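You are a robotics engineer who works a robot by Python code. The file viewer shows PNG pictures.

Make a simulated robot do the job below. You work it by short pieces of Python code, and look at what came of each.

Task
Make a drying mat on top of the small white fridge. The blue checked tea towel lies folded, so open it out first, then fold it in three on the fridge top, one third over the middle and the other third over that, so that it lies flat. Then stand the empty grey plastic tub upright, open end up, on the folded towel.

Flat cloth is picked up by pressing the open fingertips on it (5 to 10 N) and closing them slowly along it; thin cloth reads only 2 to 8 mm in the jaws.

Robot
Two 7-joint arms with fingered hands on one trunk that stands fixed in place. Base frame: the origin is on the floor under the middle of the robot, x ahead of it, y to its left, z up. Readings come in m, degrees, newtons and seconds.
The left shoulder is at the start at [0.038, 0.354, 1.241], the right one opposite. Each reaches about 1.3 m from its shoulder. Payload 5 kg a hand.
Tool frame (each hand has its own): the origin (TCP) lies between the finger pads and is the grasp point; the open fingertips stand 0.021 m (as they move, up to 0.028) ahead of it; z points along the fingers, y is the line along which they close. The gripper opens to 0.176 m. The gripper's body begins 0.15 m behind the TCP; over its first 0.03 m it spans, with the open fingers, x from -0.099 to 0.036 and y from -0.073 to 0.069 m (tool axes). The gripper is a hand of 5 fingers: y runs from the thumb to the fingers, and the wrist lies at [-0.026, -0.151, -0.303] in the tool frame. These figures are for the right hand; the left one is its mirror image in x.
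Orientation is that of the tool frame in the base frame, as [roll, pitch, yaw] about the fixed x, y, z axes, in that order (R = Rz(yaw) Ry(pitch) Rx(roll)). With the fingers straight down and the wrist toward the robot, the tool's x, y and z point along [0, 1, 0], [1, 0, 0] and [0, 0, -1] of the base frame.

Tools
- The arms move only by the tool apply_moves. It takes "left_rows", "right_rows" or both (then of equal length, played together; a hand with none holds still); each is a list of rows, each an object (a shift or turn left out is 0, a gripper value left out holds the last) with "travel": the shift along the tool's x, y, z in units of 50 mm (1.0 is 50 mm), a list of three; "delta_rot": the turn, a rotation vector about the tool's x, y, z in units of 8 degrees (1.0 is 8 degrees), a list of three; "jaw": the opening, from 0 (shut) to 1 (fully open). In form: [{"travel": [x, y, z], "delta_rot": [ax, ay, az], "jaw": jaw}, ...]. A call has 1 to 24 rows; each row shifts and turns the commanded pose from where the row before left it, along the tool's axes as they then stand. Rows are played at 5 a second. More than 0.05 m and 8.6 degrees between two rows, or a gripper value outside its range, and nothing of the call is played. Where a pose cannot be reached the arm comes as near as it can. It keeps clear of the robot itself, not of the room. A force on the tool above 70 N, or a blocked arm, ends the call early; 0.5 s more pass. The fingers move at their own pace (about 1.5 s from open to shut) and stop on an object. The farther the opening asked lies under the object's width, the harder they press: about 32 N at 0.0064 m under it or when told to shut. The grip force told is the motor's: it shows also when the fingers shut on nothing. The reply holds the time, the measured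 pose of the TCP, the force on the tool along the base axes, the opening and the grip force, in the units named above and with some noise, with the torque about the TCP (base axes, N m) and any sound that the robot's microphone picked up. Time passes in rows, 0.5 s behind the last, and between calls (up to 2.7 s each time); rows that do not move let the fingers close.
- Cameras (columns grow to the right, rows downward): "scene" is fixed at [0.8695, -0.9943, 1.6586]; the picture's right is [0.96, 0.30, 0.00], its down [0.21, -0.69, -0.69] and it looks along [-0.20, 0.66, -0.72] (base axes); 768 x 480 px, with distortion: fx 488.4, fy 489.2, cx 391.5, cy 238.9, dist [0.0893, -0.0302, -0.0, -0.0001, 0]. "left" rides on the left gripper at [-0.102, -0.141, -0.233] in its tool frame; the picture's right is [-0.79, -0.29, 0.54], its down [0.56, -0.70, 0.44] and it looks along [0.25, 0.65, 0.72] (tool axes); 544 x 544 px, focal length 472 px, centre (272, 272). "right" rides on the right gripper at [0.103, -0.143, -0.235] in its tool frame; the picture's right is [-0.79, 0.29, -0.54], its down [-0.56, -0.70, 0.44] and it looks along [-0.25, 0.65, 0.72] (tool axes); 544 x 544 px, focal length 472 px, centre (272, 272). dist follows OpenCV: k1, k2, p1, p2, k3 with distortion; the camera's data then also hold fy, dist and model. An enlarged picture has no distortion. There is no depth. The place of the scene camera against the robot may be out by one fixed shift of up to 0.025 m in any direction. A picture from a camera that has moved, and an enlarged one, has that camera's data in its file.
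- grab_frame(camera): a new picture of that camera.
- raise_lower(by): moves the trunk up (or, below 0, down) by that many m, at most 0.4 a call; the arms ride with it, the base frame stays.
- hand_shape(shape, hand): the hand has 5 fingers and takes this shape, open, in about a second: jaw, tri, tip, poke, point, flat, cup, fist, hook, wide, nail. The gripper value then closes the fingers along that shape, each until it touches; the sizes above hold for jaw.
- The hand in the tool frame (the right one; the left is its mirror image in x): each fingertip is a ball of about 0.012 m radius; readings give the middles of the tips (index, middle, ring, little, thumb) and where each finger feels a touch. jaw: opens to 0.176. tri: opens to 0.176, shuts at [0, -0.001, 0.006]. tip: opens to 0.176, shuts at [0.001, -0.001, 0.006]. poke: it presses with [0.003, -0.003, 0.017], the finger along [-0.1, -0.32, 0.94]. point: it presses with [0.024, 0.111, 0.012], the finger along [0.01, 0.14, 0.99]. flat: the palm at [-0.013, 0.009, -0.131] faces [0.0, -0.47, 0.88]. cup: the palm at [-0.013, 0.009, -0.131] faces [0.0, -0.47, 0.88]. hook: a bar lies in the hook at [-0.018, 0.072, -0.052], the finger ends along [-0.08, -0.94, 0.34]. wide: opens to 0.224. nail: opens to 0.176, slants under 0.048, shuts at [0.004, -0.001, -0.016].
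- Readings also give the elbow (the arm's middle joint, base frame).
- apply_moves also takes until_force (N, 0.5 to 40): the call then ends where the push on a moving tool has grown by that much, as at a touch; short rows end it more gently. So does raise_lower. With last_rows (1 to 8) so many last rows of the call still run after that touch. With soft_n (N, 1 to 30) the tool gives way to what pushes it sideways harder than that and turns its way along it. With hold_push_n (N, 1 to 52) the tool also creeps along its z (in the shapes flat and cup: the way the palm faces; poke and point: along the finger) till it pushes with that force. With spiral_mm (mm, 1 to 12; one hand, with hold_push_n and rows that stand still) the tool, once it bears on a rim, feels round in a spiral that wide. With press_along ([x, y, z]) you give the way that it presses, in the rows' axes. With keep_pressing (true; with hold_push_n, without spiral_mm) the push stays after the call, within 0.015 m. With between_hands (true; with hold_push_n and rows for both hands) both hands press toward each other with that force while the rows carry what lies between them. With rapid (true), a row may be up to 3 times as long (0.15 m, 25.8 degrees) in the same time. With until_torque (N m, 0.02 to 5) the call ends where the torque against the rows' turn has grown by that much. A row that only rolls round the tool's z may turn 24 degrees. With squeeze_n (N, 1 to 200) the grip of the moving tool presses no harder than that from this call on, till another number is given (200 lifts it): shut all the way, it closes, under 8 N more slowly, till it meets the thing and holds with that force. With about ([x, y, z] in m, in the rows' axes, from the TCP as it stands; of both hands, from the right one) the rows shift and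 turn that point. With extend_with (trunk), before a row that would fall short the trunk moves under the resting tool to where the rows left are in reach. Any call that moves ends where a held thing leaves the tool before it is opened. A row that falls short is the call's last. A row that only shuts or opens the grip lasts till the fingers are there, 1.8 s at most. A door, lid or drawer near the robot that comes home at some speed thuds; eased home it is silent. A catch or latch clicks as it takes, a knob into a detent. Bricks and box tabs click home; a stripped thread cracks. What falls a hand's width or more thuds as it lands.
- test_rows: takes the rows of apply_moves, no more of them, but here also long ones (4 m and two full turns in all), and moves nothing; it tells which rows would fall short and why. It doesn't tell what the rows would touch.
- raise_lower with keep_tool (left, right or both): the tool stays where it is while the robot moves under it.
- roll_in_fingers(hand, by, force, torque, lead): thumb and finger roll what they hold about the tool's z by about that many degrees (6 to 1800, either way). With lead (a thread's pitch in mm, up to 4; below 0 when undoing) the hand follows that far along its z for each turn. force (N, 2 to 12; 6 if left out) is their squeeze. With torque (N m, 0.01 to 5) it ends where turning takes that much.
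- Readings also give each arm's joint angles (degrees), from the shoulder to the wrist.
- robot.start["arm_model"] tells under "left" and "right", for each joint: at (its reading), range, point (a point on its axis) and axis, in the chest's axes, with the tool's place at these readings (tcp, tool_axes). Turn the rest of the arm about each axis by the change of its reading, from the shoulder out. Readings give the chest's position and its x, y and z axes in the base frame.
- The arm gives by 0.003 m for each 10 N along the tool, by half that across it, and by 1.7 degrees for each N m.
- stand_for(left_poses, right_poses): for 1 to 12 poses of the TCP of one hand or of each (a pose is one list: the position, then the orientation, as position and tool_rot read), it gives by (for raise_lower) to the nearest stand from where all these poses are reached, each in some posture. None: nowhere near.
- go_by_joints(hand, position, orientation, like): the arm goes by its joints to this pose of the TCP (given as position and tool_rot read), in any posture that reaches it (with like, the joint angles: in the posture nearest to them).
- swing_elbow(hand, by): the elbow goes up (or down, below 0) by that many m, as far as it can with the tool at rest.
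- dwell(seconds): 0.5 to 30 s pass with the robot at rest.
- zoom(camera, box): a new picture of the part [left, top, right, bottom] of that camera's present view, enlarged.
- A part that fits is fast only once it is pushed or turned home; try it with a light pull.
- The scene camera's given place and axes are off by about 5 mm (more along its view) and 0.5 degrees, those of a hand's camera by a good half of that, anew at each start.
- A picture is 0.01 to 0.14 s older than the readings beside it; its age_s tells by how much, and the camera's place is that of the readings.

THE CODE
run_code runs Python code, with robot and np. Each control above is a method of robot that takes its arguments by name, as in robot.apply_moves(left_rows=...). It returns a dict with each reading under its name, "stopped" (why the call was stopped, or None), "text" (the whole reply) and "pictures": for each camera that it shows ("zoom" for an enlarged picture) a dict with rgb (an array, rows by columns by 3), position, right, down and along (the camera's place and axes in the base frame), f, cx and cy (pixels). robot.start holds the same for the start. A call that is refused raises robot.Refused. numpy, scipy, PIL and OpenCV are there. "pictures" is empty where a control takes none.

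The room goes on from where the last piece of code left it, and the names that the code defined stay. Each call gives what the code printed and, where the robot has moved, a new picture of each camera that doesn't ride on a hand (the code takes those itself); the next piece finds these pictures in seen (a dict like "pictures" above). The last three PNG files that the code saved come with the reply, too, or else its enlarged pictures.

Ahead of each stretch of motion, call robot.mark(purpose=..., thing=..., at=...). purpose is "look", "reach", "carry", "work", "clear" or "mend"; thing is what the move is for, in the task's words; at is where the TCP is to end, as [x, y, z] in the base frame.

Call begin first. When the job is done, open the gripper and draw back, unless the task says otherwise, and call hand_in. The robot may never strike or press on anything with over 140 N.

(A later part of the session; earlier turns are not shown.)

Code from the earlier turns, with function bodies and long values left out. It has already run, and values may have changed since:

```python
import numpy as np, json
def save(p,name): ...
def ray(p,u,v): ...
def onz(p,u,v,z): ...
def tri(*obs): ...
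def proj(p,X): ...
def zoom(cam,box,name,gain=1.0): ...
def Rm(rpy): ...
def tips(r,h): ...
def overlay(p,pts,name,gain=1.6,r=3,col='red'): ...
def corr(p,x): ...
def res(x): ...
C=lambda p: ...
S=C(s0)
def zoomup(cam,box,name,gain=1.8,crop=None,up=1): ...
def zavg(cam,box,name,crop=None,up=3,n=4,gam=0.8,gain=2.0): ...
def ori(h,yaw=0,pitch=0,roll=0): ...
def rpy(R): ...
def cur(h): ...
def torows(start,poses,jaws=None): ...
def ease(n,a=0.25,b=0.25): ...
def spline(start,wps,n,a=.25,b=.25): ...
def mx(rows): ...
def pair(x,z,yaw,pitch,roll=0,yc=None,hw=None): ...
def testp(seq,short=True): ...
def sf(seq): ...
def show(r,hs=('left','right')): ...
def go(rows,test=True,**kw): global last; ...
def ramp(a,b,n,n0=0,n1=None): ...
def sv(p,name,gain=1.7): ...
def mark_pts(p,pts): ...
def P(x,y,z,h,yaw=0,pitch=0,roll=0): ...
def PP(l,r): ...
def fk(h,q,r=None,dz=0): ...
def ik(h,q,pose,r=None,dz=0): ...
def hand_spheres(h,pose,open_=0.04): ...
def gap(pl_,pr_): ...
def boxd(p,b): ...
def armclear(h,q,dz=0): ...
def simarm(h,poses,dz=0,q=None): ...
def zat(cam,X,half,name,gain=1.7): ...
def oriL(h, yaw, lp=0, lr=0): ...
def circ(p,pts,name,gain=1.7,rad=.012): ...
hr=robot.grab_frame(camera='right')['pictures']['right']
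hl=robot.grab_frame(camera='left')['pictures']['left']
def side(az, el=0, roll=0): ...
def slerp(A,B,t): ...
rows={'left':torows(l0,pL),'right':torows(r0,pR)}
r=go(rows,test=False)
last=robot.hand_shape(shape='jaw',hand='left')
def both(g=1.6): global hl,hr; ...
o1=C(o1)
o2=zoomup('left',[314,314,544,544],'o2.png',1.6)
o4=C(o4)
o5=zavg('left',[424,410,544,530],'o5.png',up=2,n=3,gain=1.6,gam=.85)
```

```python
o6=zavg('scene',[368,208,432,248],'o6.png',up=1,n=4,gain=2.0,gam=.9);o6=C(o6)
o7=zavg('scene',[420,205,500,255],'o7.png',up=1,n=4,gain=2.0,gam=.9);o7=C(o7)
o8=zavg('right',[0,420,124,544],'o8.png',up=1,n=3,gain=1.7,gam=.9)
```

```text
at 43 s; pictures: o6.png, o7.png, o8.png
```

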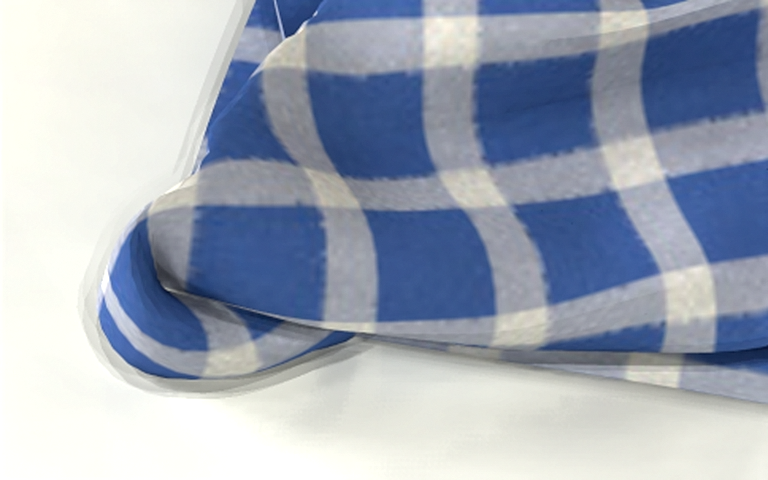

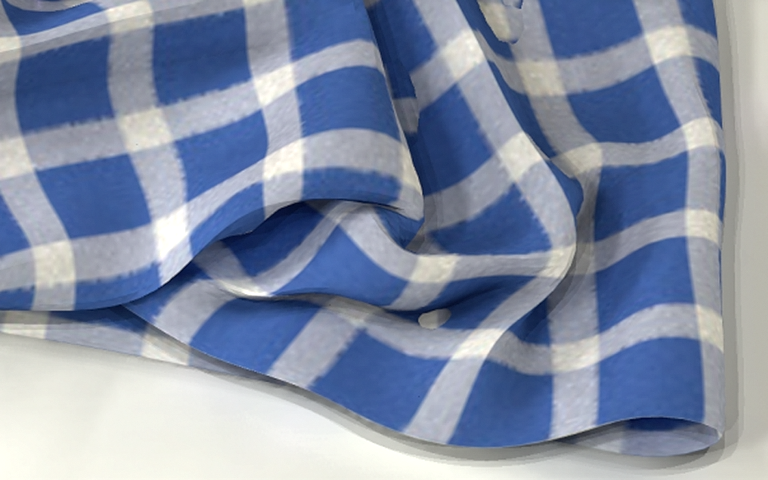

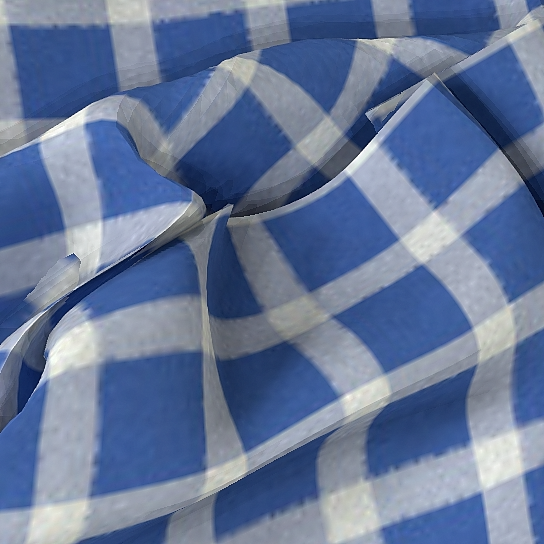

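```python
print('room corner',onz(hr,150,292,0),onz(hr,0,210,0),onz(S,250,127,0),onz(S,370,147,0))
print('Q estimates',onz(o4,225,94,.856),onz(o5,18,494,.856),'cross',onz(o4,248,185,.856),onz(o5,124,435,.856),onz(o4,284,85,.856))
print('heap pts',tri((o4,204,232),(o5,445,352)),tri((o4,360,130),(o5,210,112)))
l0=cur('left');r0=cur('right')
QT=oriL('right',134,6);th=np.array([0,-.063,.005])
c0=np.array([.582,-.092,.865]);c1=np.array([.565,.065,.865])
print(c0-QT@th,c1-QT@th)
n=13
pL=spline(l0,[(np.array([.56,.42,1.06]),side(65,-15))],n,.15,.4)
pR=spline(r0,[(c0-QT@th+[.03,-.03,.12],oriL('right',125,8)),(c0-QT@th+[0,0,.016],QT)],n)
print([round(gap(a,b),2) for a,b in zip(pL,pR)],gap(pL[-1],(c1-QT@th,QT)))
simarm('left',pL);simarm('right',pR+[(c1-QT@th,QT)])
rows={'left':torows(l0,pL,ramp(1,.6,n)),'right':torows(r0,pR,ramp(0,.55,n,0,6))};print(mx(rows['left']),mx(rows['right']))
print(robot.test_rows(left_rows=rows['left']+[{}],right_rows=rows['right']+torows(pR[-1],[(c1-QT@th,QT)]))['text'])
```

```text
room corner [1.0524 1.0458 0.    ] [0.4237 1.1239 0.    ] [-0.7113  1.1448  0.    ] [0.037  1.1633 0.    ]
Q estimates [ 0.5703 -0.0904  0.856 ] [ 0.5745 -0.0851  0.856 ] cross [ 0.59   -0.1298  0.856 ] [ 0.5929 -0.1194  0.856 ] [ 0.5868 -0.0809  0.856 ]
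heap pts (array([ 0.5987, -0.1872,  0.8894]), [0.0041, 0.0041]) (array([ 0.6363, -0.1394,  0.9013]), [0.0087, 0.0087])
[ 0.5388 -0.0473  0.8766] [0.5218 0.1097 0.8766]
[np.float64(0.35), np.float64(0.34), np.float64(0.34), np.float64(0.33), np.float64(0.32), np.float64(0.31), np.float64(0.31), np.float64(0.32), np.float64(0.33), np.float64(0.33), np.float64(0.34), np.float64(0.35), np.float64(0.35)] 0.2034640247993339
left q [-42.  58.  12. 125. -40.   3. 171.] err 0.0001 elbow [-0.1214  0.7847  1.2311] {'tub': 0.641, 'counter': 0.567, 'wall': 0.427, 'carton': 0.911}
right q [ 58.  11. -77.  80.  98. -75. -74.] err 0.0 elbow [ 0.4475 -0.4091  1.1828] {'tub': 0.078, 'counter': 0.194, 'wall': 0.257, 'carton': 0.314}
(np.float64(0.63), np.float64(0.25)) (np.float64(0.81), np.float64(1.05))
every row is in reach
left fingertips at the last pose, as now bent (base frame): [[0.652, 0.455, 1.068], [0.65, 0.462, 1.039], [0.645, 0.476, 1.013], [0.625, 0.509, 0.994], [0.47, 0.372, 1.066]]
right fingertips at the last pose, as now bent (base frame): [[0.504, 0.113, 0.871], [0.529, 0.131, 0.873], [0.549, 0.152, 0.878], [0.567, 0.17, 0.899], [0.522, 0.113, 0.877]]
at 43 s; pictures: scene
```

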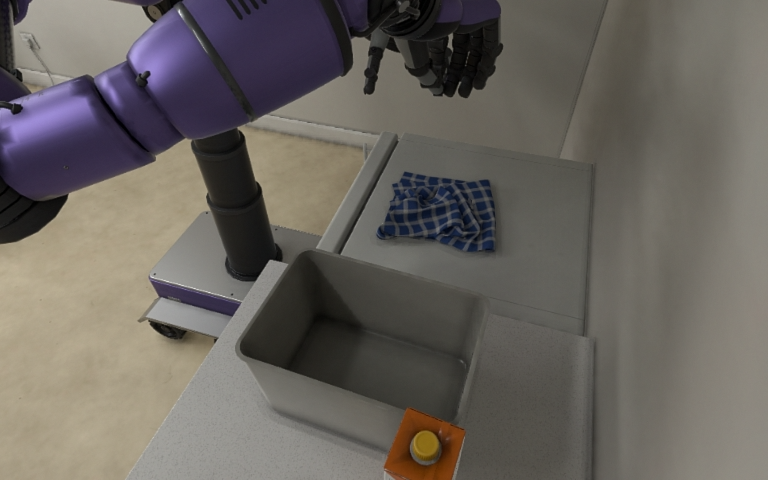

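```python
n=14
pL=spline(l0,[(np.array([.54,.33,1.06]),l0[1])],n,.15,.4)
pR=spline(r0,[(c0-QT@th+[.03,-.03,.12],oriL('right',125,8)),(c0-QT@th+[0,0,.018],QT)],n)
print(min(gap(a,b) for a,b in zip(pL,pR)),gap(pL[-1],(c1-QT@th,QT)))
rows={'left':torows(l0,pL,ramp(1,.6,n)),'right':torows(r0,pR,ramp(0,.55,n,0,6))};print(mx(rows['left']),mx(rows['right']))
robot.mark(purpose='mend',thing='free corner of the fallen tea towel',at=[.539,-.047,.877])
r=go(rows);show(r);print(last['right_fingertips']);print(tips(last,'right'))
both()
n5=zat('scene',[.6,-.08,.865],50,'n5.png',2.2)
```

```text
0.260947181811791 0.12933751434855859
(np.float64(0.41), np.float64(0.0)) (np.float64(0.75), np.float64(0.98))
t 46.5 stopped None
left [0.5388, 0.3301, 1.0608] [162.3, 58.8, 92.7] F [-0.4, 0.5, -0.4] w 0.1049 gf 0.1 elb [-0.0457, 0.8344, 1.3167]
right [0.5385, -0.0461, 0.8964] [174.0, 0.1, -136.2] F [0.0, 0.8, -0.3] w 0.0958 gf 0.0 elb [0.4165, -0.548, 1.2]
[[0.0113, 0.0603, 0.007], [-0.019, 0.06, 0.007], [-0.0481, 0.0605, 0.0006], [-0.074, 0.0645, -0.0208], [-0.0006, -0.0622, 0.0052]]
[[ 0.4883 -0.0101  0.8957]
 [ 0.5104  0.0106  0.8957]
 [ 0.5315  0.0307  0.9022]
 [ 0.549   0.0498  0.924 ]
 [ 0.5814 -0.0899  0.8847]]
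at 47 s; pictures: scene, hr.png, hl.png, n5.png
```

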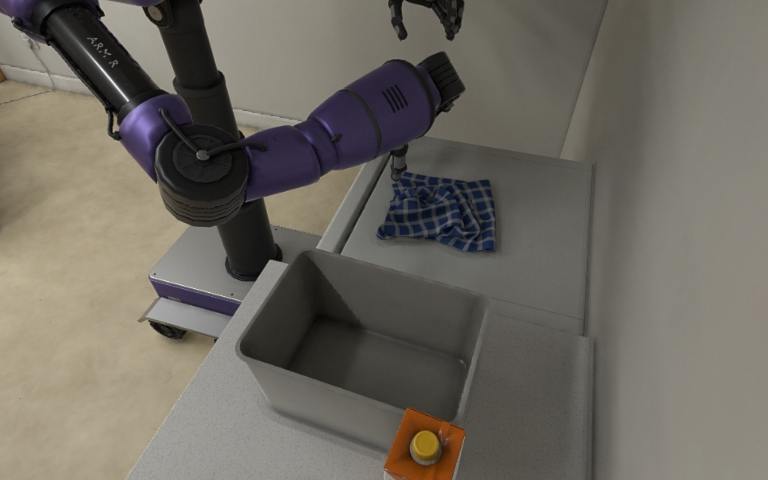

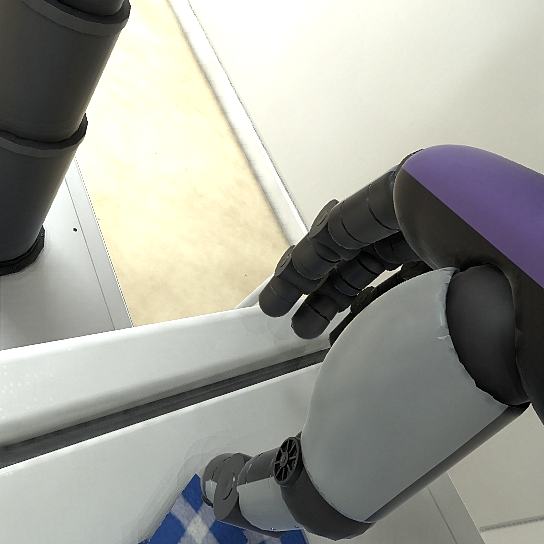

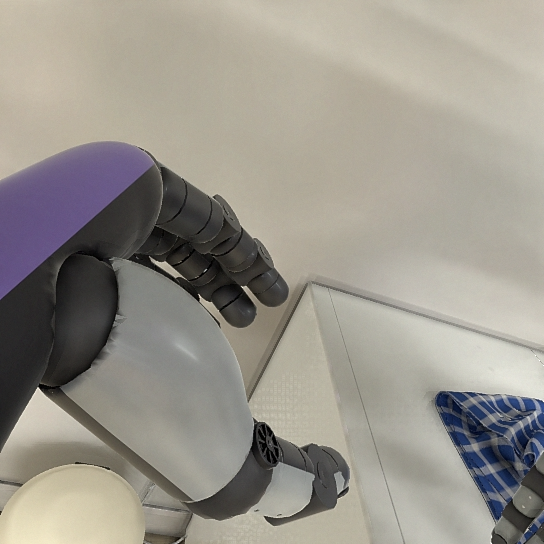

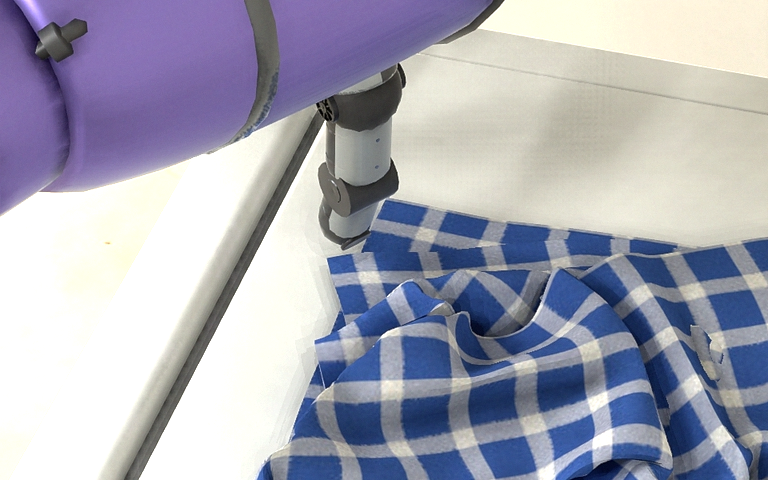

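```python
n3=zoomup('right',[120,404,260,544],'n3.png',1.7)
t=tips(last,'right')[4]
circ(n3,[t,[t[0],t[1],.865]],'n3.png');overlay(n5,[t,[t[0],t[1],.853]],'n5.png',2.2)
print('Q',onz(hr,196,473,.854),'edge meets L2',onz(hr,149,541,.854))
```

```text
Q [ 0.5751 -0.089   0.854 ] edge meets L2 [ 0.5954 -0.1267  0.854 ]
at 47 s; pictures: n3.png, n5.png
```

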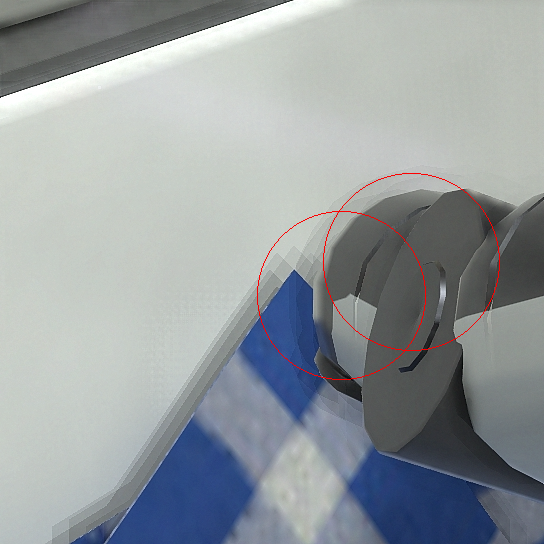

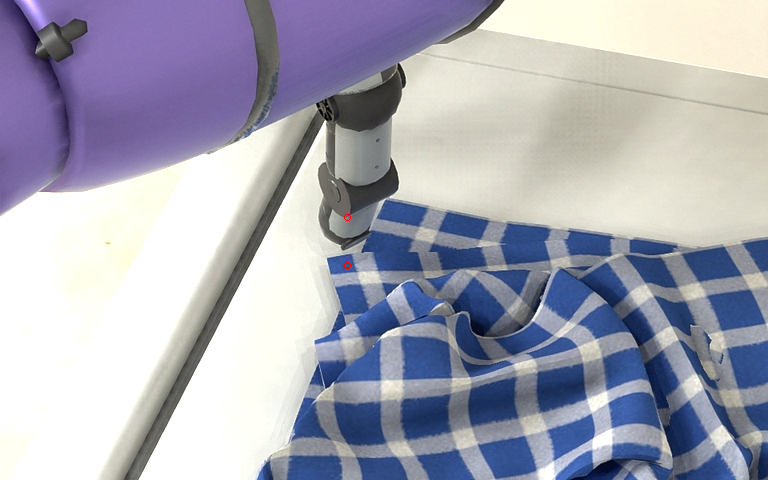

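```python
r0=cur('right')
def line(start,d,n,jaws=None,R=None):
    return torows(start,[(start[0]+np.array(d)*(i+1)/n,start[1] if R is None else slerp(start[1],R,(i+1)/n)) for i in range(n)],jaws)
r1=(r0[0]+[.002,-.004,-.011],r0[1])
r=go({'right':line(r0,r1[0]-r0[0],2)+line(r1,[0,0,-.015],6)},until_force=2.5);show(r,['right']);t=tips(last,'right');print(t)
if t[4][2]<.868:
    r0=cur('right')
    robot.mark(purpose='work',thing='slide the tea towel corner clear',at=[float(v) for v in r0[0]+[-.02,.165,0]])
    pR=[r0]*2+spline(r0,[(r0[0]+[-.02,.035,0],r0[1]),(r0[0]+[-.022,.165,0],r0[1])],12)
    r=go({'right':torows(r0,pR)},hold_push_n=3,press_along=[float(v) for v in r0[1].T@[0,0,-1]]);show(r,['right']);print(tips(last,'right'))
both()
n5=zat('scene',[.66,-.06,.865],70,'n5.png',2.2)
```

```text
t 48.2 stopped stopped in row 5 (right hand): the force on the tool changed by as much as was asked; the commanded pose now lies on the row's line, as far along as the tool got
right [0.5402, -0.0506, 0.8808] [174.0, 0.1, -136.1] F [0.2, -0.1, 1.0] w 0.0959 gf 0.0 elb [0.4101, -0.5496, 1.1953]
[[ 0.49   -0.0147  0.8801]
 [ 0.512   0.0061  0.8801]
 [ 0.5331  0.0261  0.8866]
 [ 0.5505  0.0453  0.9084]
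 [ 0.5832 -0.0944  0.8691]]
at 48 s; pictures: scene, hr.png, hl.png, n5.png
```

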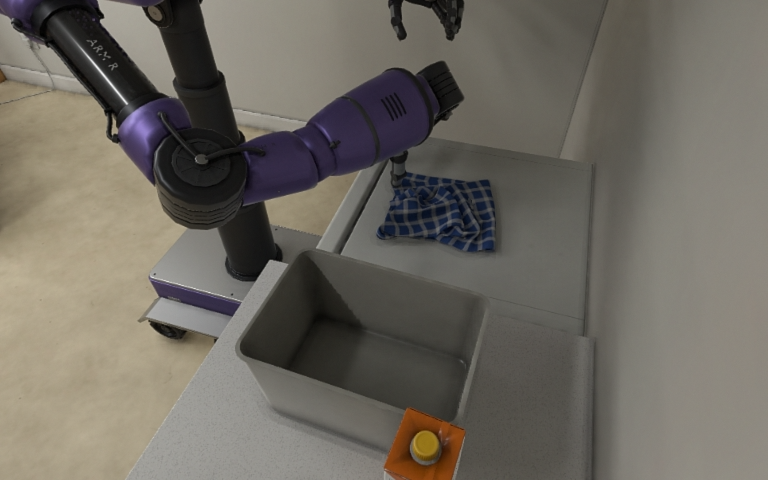

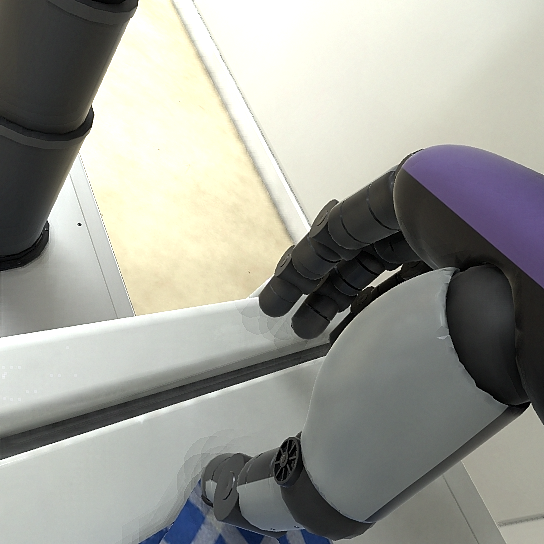

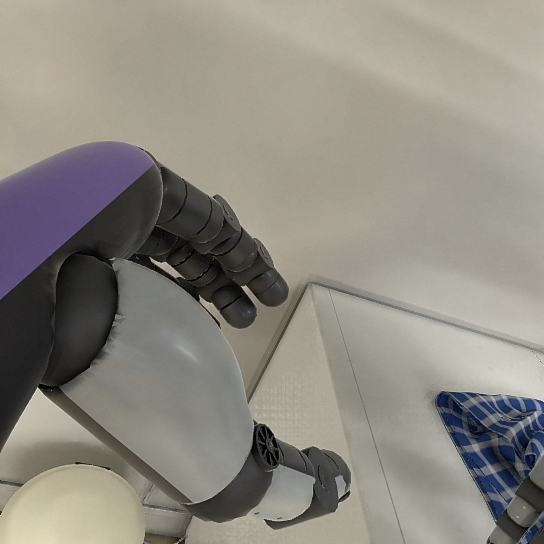

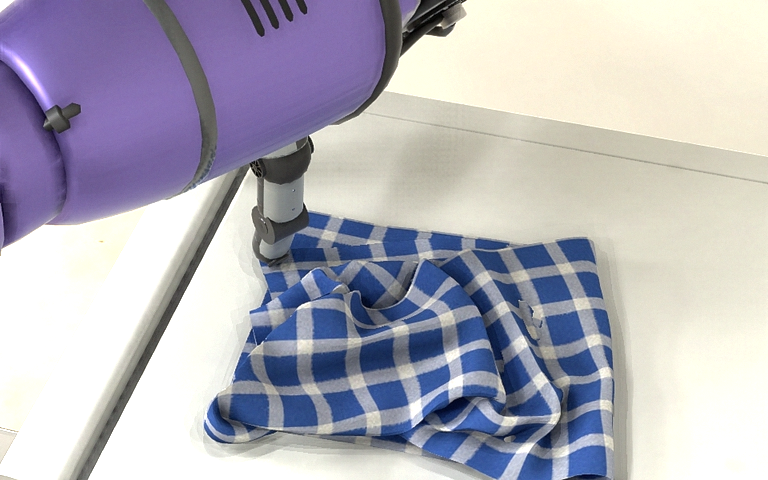

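```python
r0=cur('right')
robot.mark(purpose='work',thing='slide the tea towel corner clear',at=[float(v) for v in r0[0]+[-.02,.165,0]])
pR=[r0]*4+spline(r0,[(r0[0]+[-.02,.035,0],r0[1]),(r0[0]+[-.022,.165,0],r0[1])],12)
r=go({'right':torows(r0,pR)},hold_push_n=3.5,press_along=[float(v) for v in r0[1].T@[0,0,-1]]);show(r,['right']);print(tips(last,'right'))
both()
n5=zat('scene',[.66,-.06,.865],70,'n5.png',2.2)
```

```text
t 51.9 stopped None
right [0.5187, 0.1139, 0.8792] [174.4, -0.2, -136.0] F [0.1, -1.2, 2.1] w 0.0957 gf 0.0 elb [0.4428, -0.4087, 1.1739]
[[0.4684 0.1497 0.8782]
 [0.4904 0.1705 0.878 ]
 [0.5114 0.1907 0.8843]
 [0.5288 0.2101 0.9059]
 [0.5604 0.0705 0.8682]]
at 52 s; pictures: scene, hr.png, hl.png, n5.png
```

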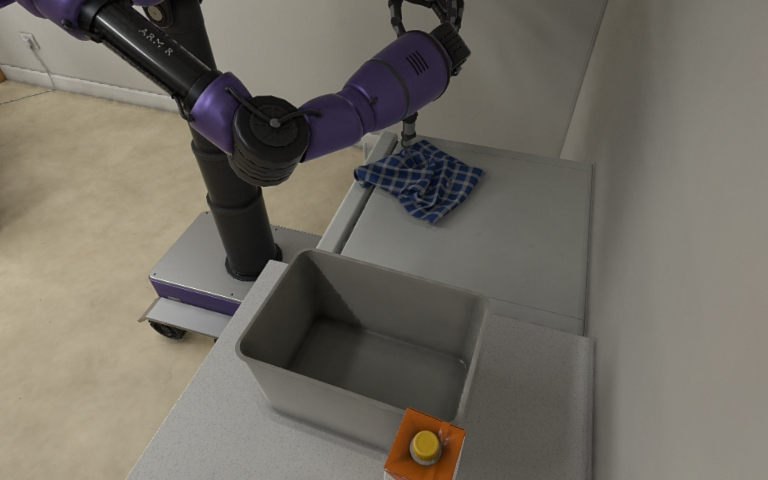

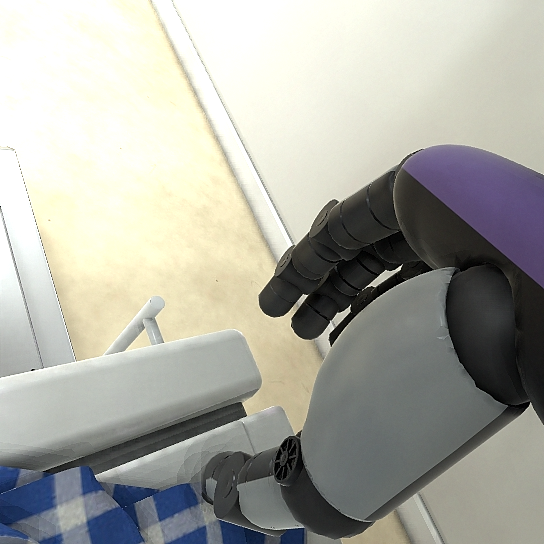

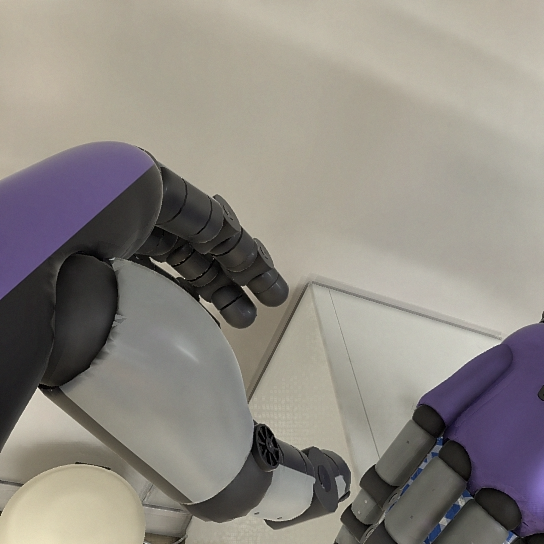

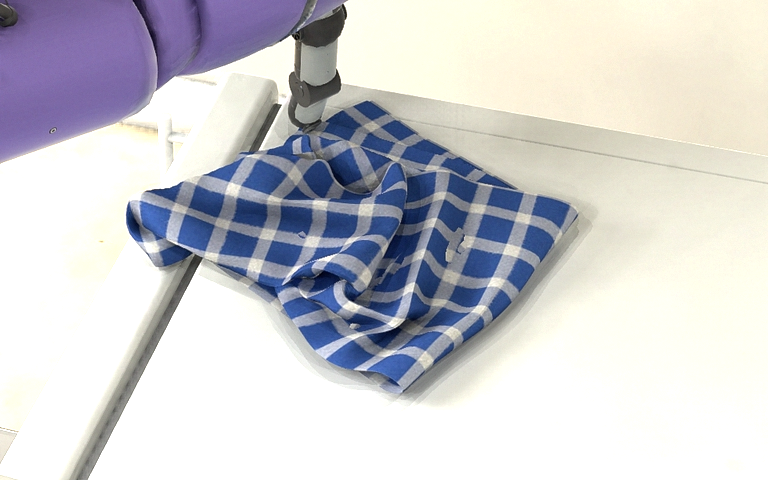

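```python
p1=zavg('scene',[345,150,425,200],'p1.png',up=2,n=4,gain=1.8,gam=.9);p1=C(p1)
p2=zavg('scene',[350,132,494,222],'p2.png',up=2,n=3,gain=1.8,gam=.9);p2=C(p2)
p3=zavg('right',[0,400,144,544],'p3.png',up=1,n=2,gain=1.7,gam=.9)
```

```text
at 52 s; pictures: p1.png, p2.png, p3.png
```

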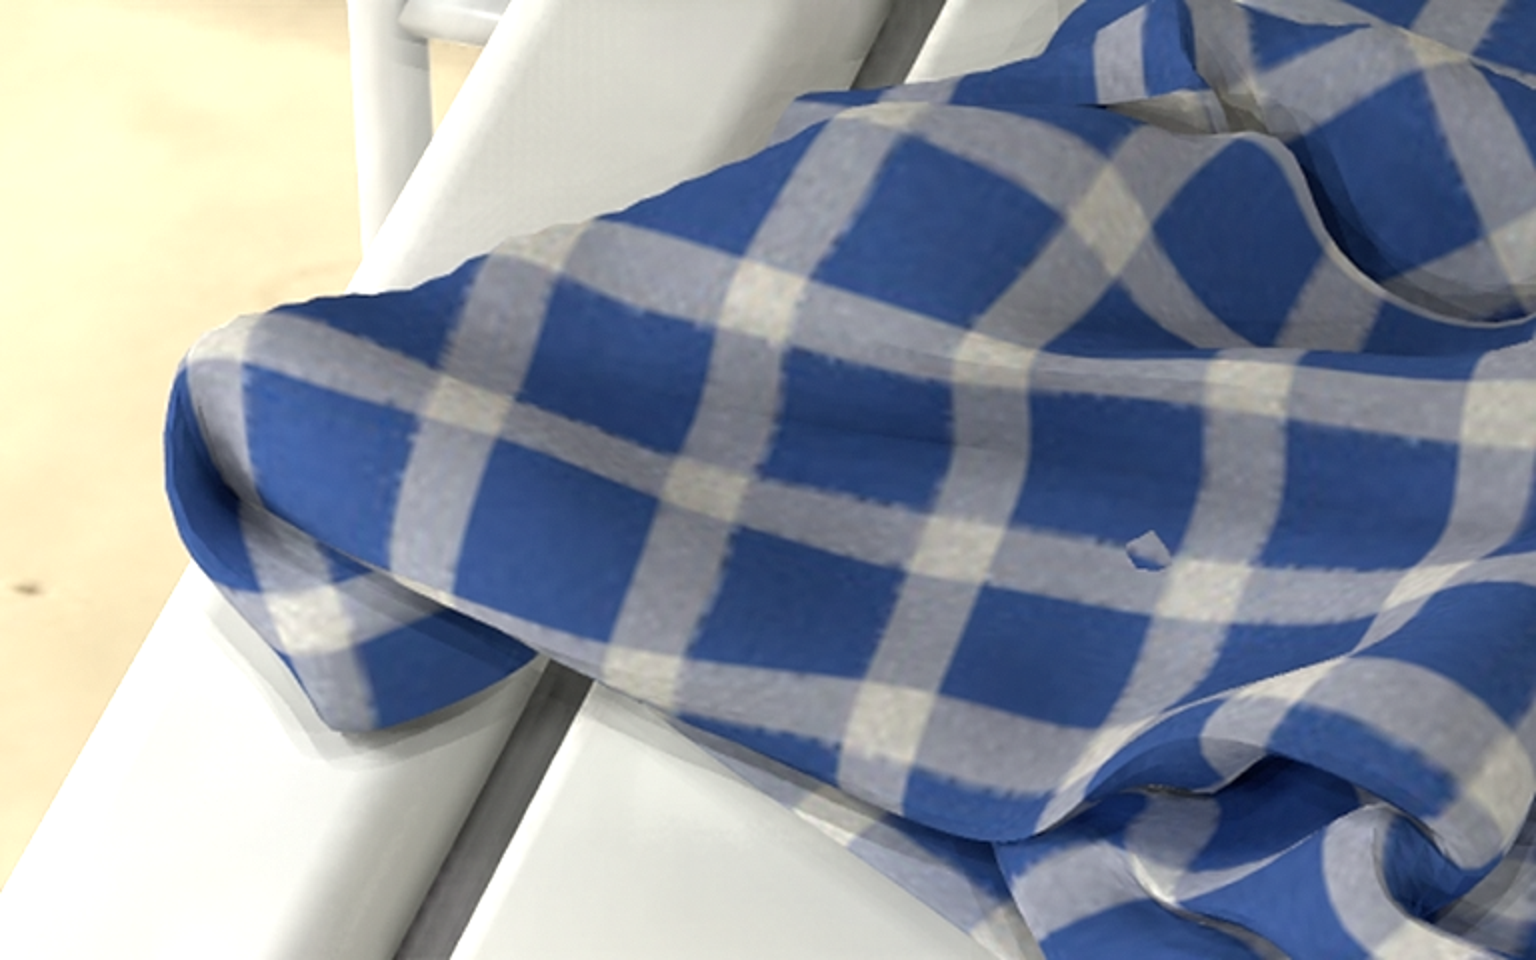

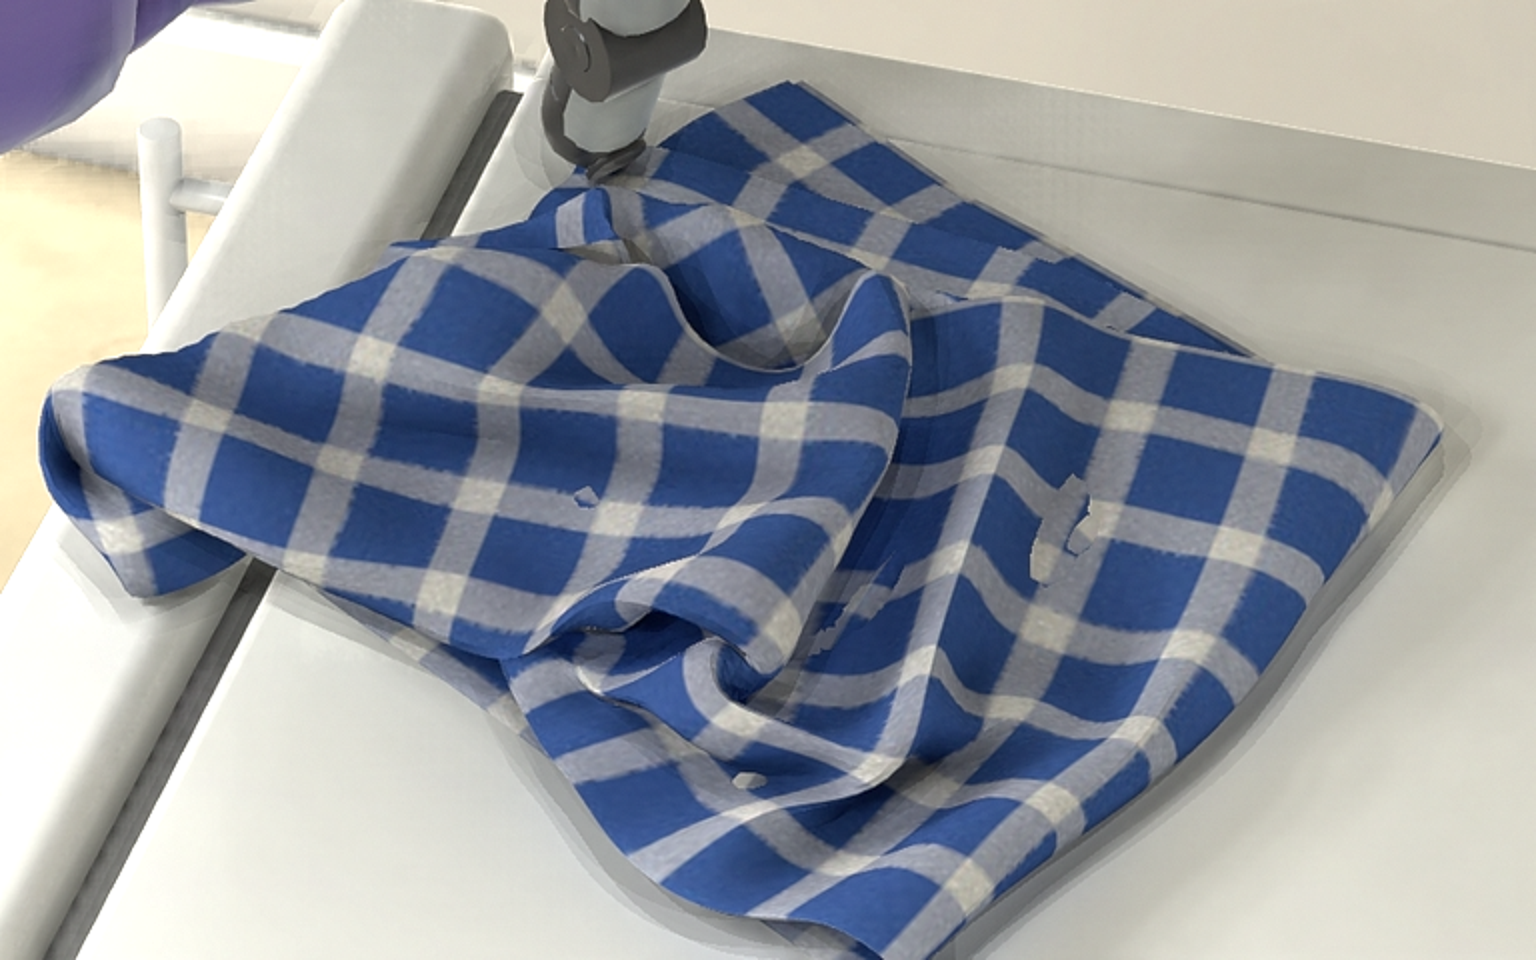

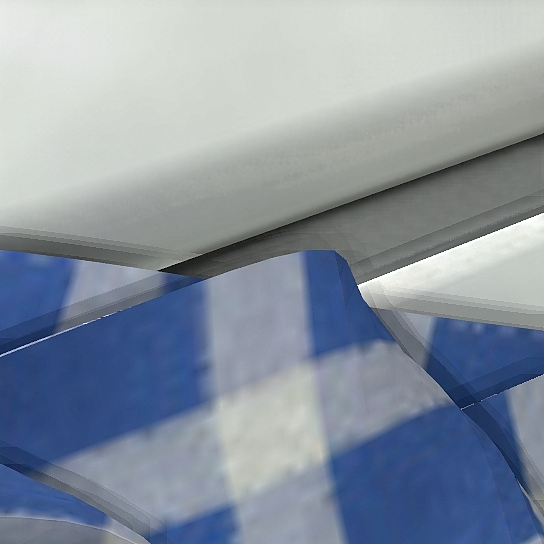

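```python
print([onz(p1,u/2,v/2,z) for u,v,z in[(220,340,.89),(350,725,.853),(470,410,.89),(700,490,.89),(760,300,.89),(870,110,.89),(640,670,.875)]])
r0=cur('right')
pR=spline(r0,[(r0[0]+[-.003,0,.045],r0[1]),P(.508,.03,.955,'right',130),P(.505,-.06,.955,'right',125)],9)
rows={'right':torows(r0,pR,[.55]*3+[.65]*6)};print(mx(rows['right']));simarm('right',pR)
robot.mark(purpose='reach',thing='standing loop of the tea towel top layer',at=[.505,-.06,.885])
r=go(rows);show(r,['right'])
both()
p4=zavg('right',[90,294,340,544],'p4.png',up=2,n=2,gain=1.7,gam=.9)
```

```text
[array([ 0.4785, -0.0951,  0.89  ]), array([ 0.5042, -0.1226,  0.853 ]), array([ 0.5146, -0.0996,  0.89  ]), array([ 0.5483, -0.1068,  0.89  ]), array([ 0.5435, -0.0671,  0.89  ]), array([ 0.545 , -0.0237,  0.89  ]), array([ 0.5461, -0.126 ,  0.875 ])]
(np.float64(0.81), np.float64(0.39))
right q [ 59.  31. -72. 105.  96. -77. -59.] err 0.0001 elbow [ 0.4102 -0.5821  1.2189] {'tub': 0.093, 'counter': 0.19, 'wall': 0.312, 'carton': 0.333}
t 54.2 stopped None
right [0.5034, -0.0597, 0.9527] [179.1, 0.3, -144.9] F [0.0, 0.7, -0.7] w 0.1128 gf 0.0 elb [0.4024, -0.5897, 1.2161]
at 54 s; pictures: scene, hr.png, hl.png, p4.png
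```

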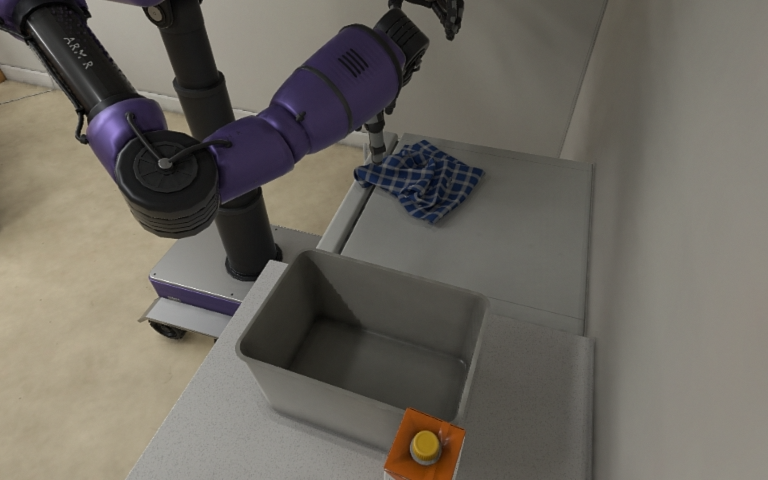

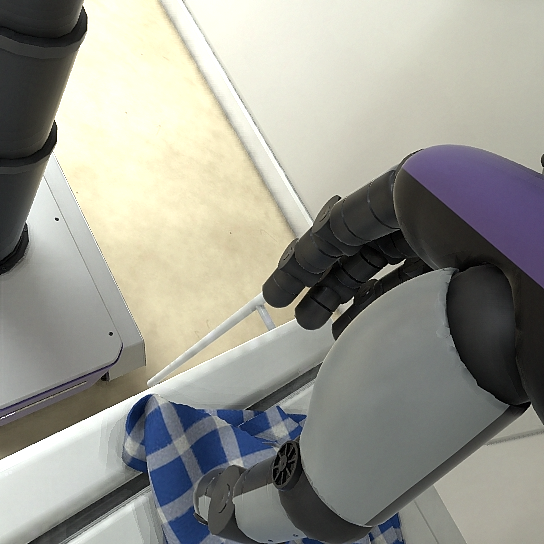

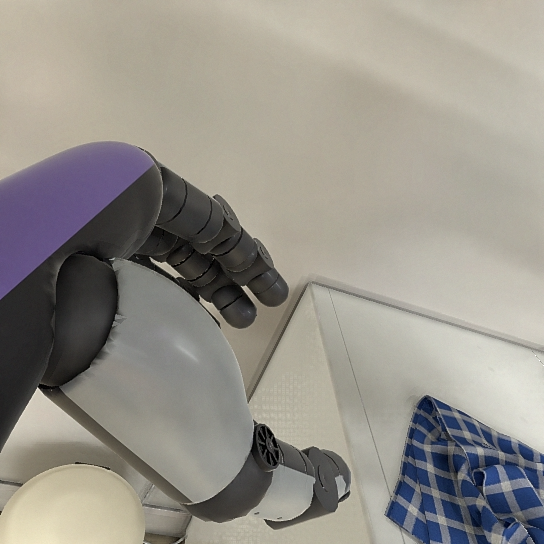

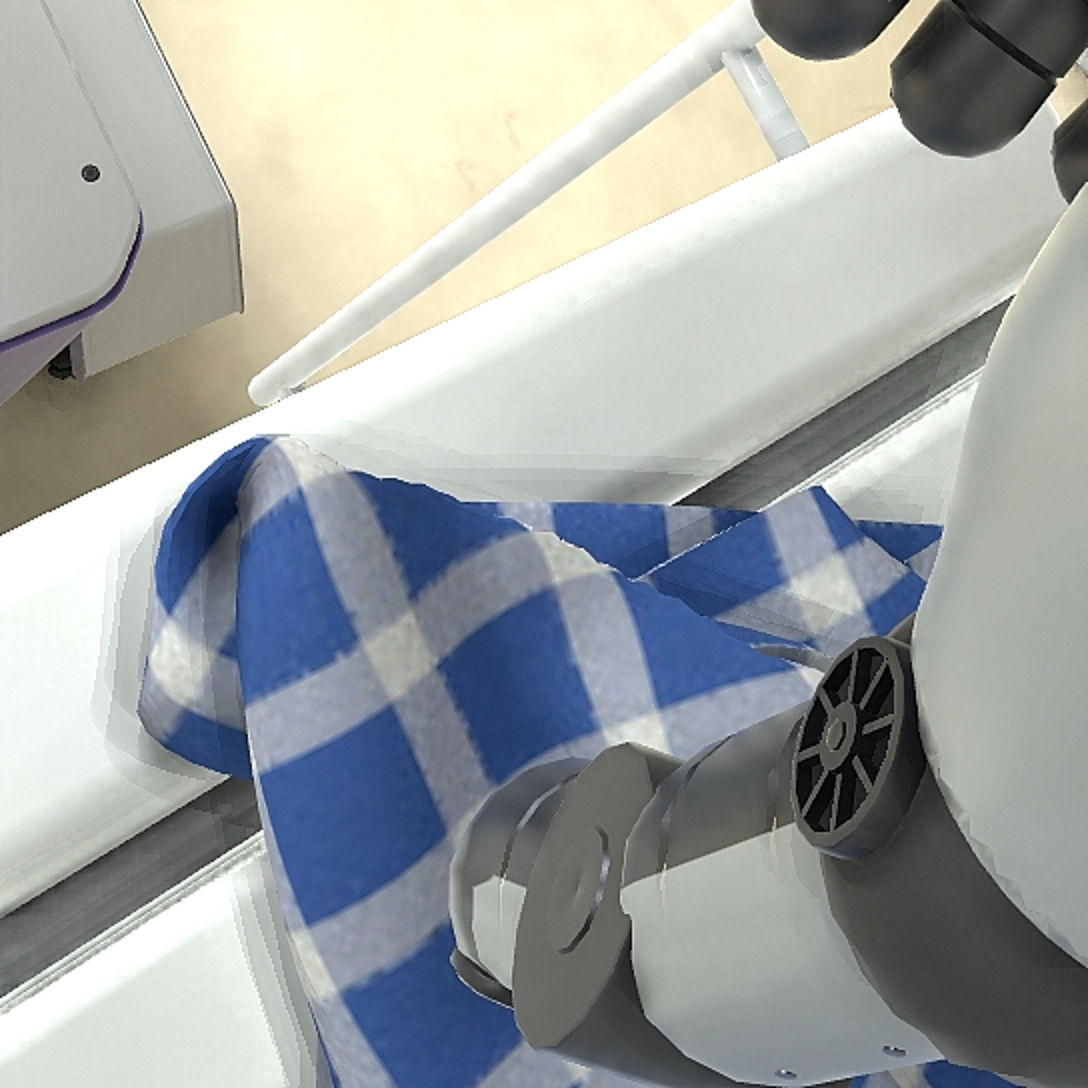

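```python
for a,b in [((220,340),(300,462)),((470,410),(400,655)),((540,250),(565,560)),((310,620),(180,665)),((760,300),(635,742)),((350,725),(145,730)),((797,98),(815,488)),((420,585),(248,735)),((645,675),(310,960))]:
    print(tri((p1,a[0]/2,a[1]/2),(p4,b[0]/2,b[1]/2)))
print('L2 edge',onz(p4,235,251,.854),onz(p4,340,253,.854),onz(p4,465,262,.854))
print('door top',onz(p4,0,268,.85),onz(p4,200,175,.85),onz(p4,0,455,.85),onz(p4,0,505,.85))
print('right fold',onz(p1,495,470,.855),onz(p1,340,360,.855))
p5=zoomup('left',[370,380,544,544],'p5.png',1.6)
```

```text
(array([ 0.4851, -0.104 ,  0.8992]), [0.0027, 0.0027])
(array([ 0.5168, -0.0996,  0.8917]), [0.0022, 0.0022])
(array([ 0.5172, -0.072 ,  0.8977]), [0.0025, 0.0025])
(array([ 0.5018, -0.1208,  0.8699]), [0.0028, 0.0028])
(array([ 0.5467, -0.0737,  0.8964]), [0.0011, 0.0011])
(array([ 0.5078, -0.1245,  0.8566]), [0.0027, 0.0027])
(array([ 0.5313, -0.0099,  0.8806]), [0.0016, 0.0016])
(array([ 0.5159, -0.1188,  0.8773]), [0.0021, 0.0021])
(array([ 0.5476, -0.123 ,  0.8734]), [0.0021, 0.0021])
L2 edge [ 0.5044 -0.0559  0.854 ] [ 0.5241 -0.0177  0.854 ] [0.5531 0.0329 0.854 ]
door top [ 0.4735 -0.128   0.85  ] [ 0.4748 -0.0525  0.85  ] [ 0.5218 -0.1494  0.85  ] [ 0.5335 -0.1546  0.85  ]
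right fold [ 0.5975 -0.1413  0.855 ] [ 0.5461 -0.1116  0.855 ]
at 54 s; pictures: p5.png
```

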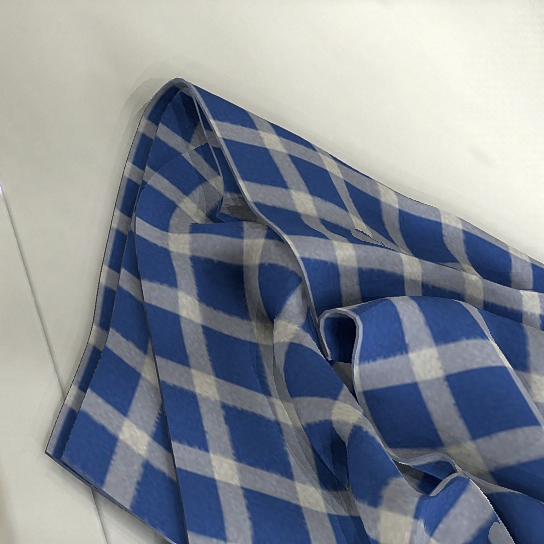

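```python
r0=cur('right')
pR=spline(r0,[P(.509,-.093,.92,'right',133),P(.509,-.094,.879,'right',134)],7)
r=go({'right':torows(r0,pR)});show(r,['right'])
robot.mark(purpose='work',thing='grip the loop of the tea towel',at=[.509,-.094,.879])
r=go({'right':[{'jaw':j} for j in ramp(.65,0,8)]+[{'jaw':0}]},squeeze_n=30);show(r,['right']);print(r['right_fingertips'])
n3=zoomup('right',[160,260,400,500],'n3.png',1.7)
n5=zat('scene',[.53,-.08,.89],45,'n5.png',2.0)
```

```text
t 56.0 stopped None
right [0.5097, -0.0954, 0.8796] [-179.9, -0.3, -135.8] F [-0.4, -0.2, 0.2] w 0.1128 gf 0.1 elb [0.392, -0.588, 1.1983]
t 60.5 stopped None
right [0.5096, -0.0955, 0.88] [-179.8, -0.2, -135.9] F [0.0, -0.2, 0.1] w 0.0198 gf 30.0 elb [0.392, -0.588, 1.1983]
[[0.0099, 0.019, 0.0059], [-0.0185, 0.0167, 0.0043], [-0.048, 0.0182, 0.0006], [-0.0742, 0.022, -0.0211], [0.0023, -0.0059, -0.0014]]
at 62 s; pictures: scene, n3.png, n5.png
```

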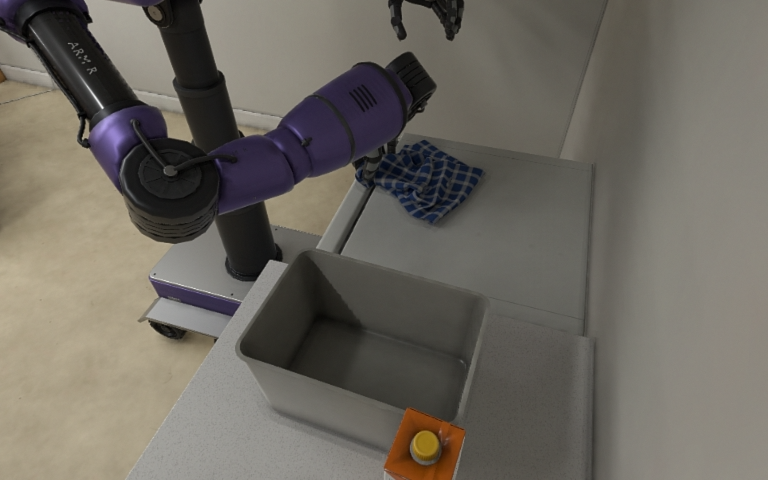

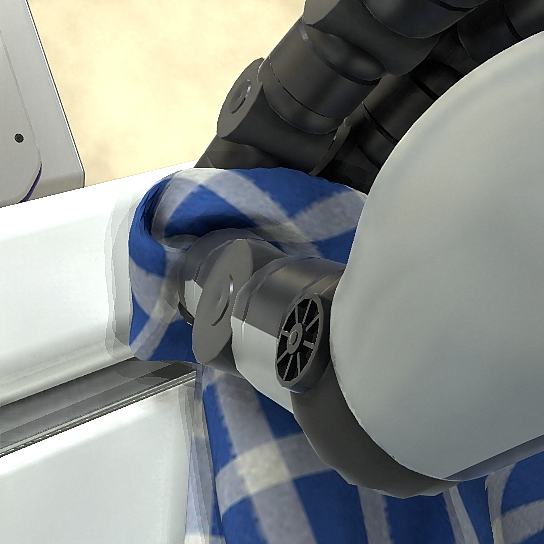

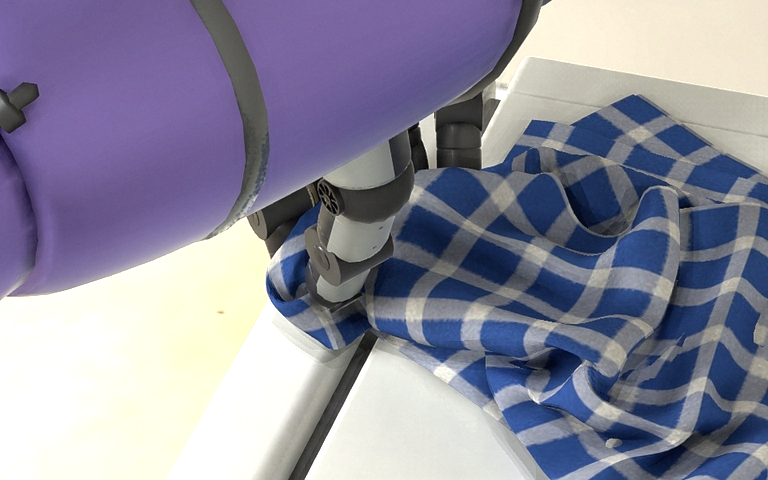

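```python
r0=cur('right')
pR=spline(r0,[P(.54,-.10,.97,'right',128),P(.67,-.14,1.18,'right',95)],13)
rows={'right':torows(r0,pR)};print(mx(rows['right']));simarm('right',pR)
robot.mark(purpose='work',thing='open out the tea towel',at=[.67,-.14,1.18])
r=go(rows);show(r,['right']);print(r['right_fingertips'])
both()
n5=zoomup('scene',[280,40,600,240],'n5.png',2.0)
```

```text
(np.float64(0.72), np.float64(0.69))
right q [ 74.  37. -62.  97. 102. -80. -38.] err 0.0001 elbow [ 0.4308 -0.6279  1.3391] {'tub': 0.083, 'counter': 0.208, 'wall': 0.266, 'carton': 0.322}
t 65.6 stopped None
right [0.6705, -0.1366, 1.1811] [-179.9, -0.1, -175.1] F [-0.5, -0.3, -1.2] w 0.0052 gf 30.0 elb [0.4268, -0.6357, 1.3417]
[[0.0108, 0.0188, 0.0078], [-0.0193, 0.0112, 0.0052], [-0.0483, 0.0099, -0.0001], [-0.0751, 0.0126, -0.0208], [0.0034, -0.0062, 0.0018]]
at 66 s; pictures: scene, hr.png, hl.png, n5.png
```

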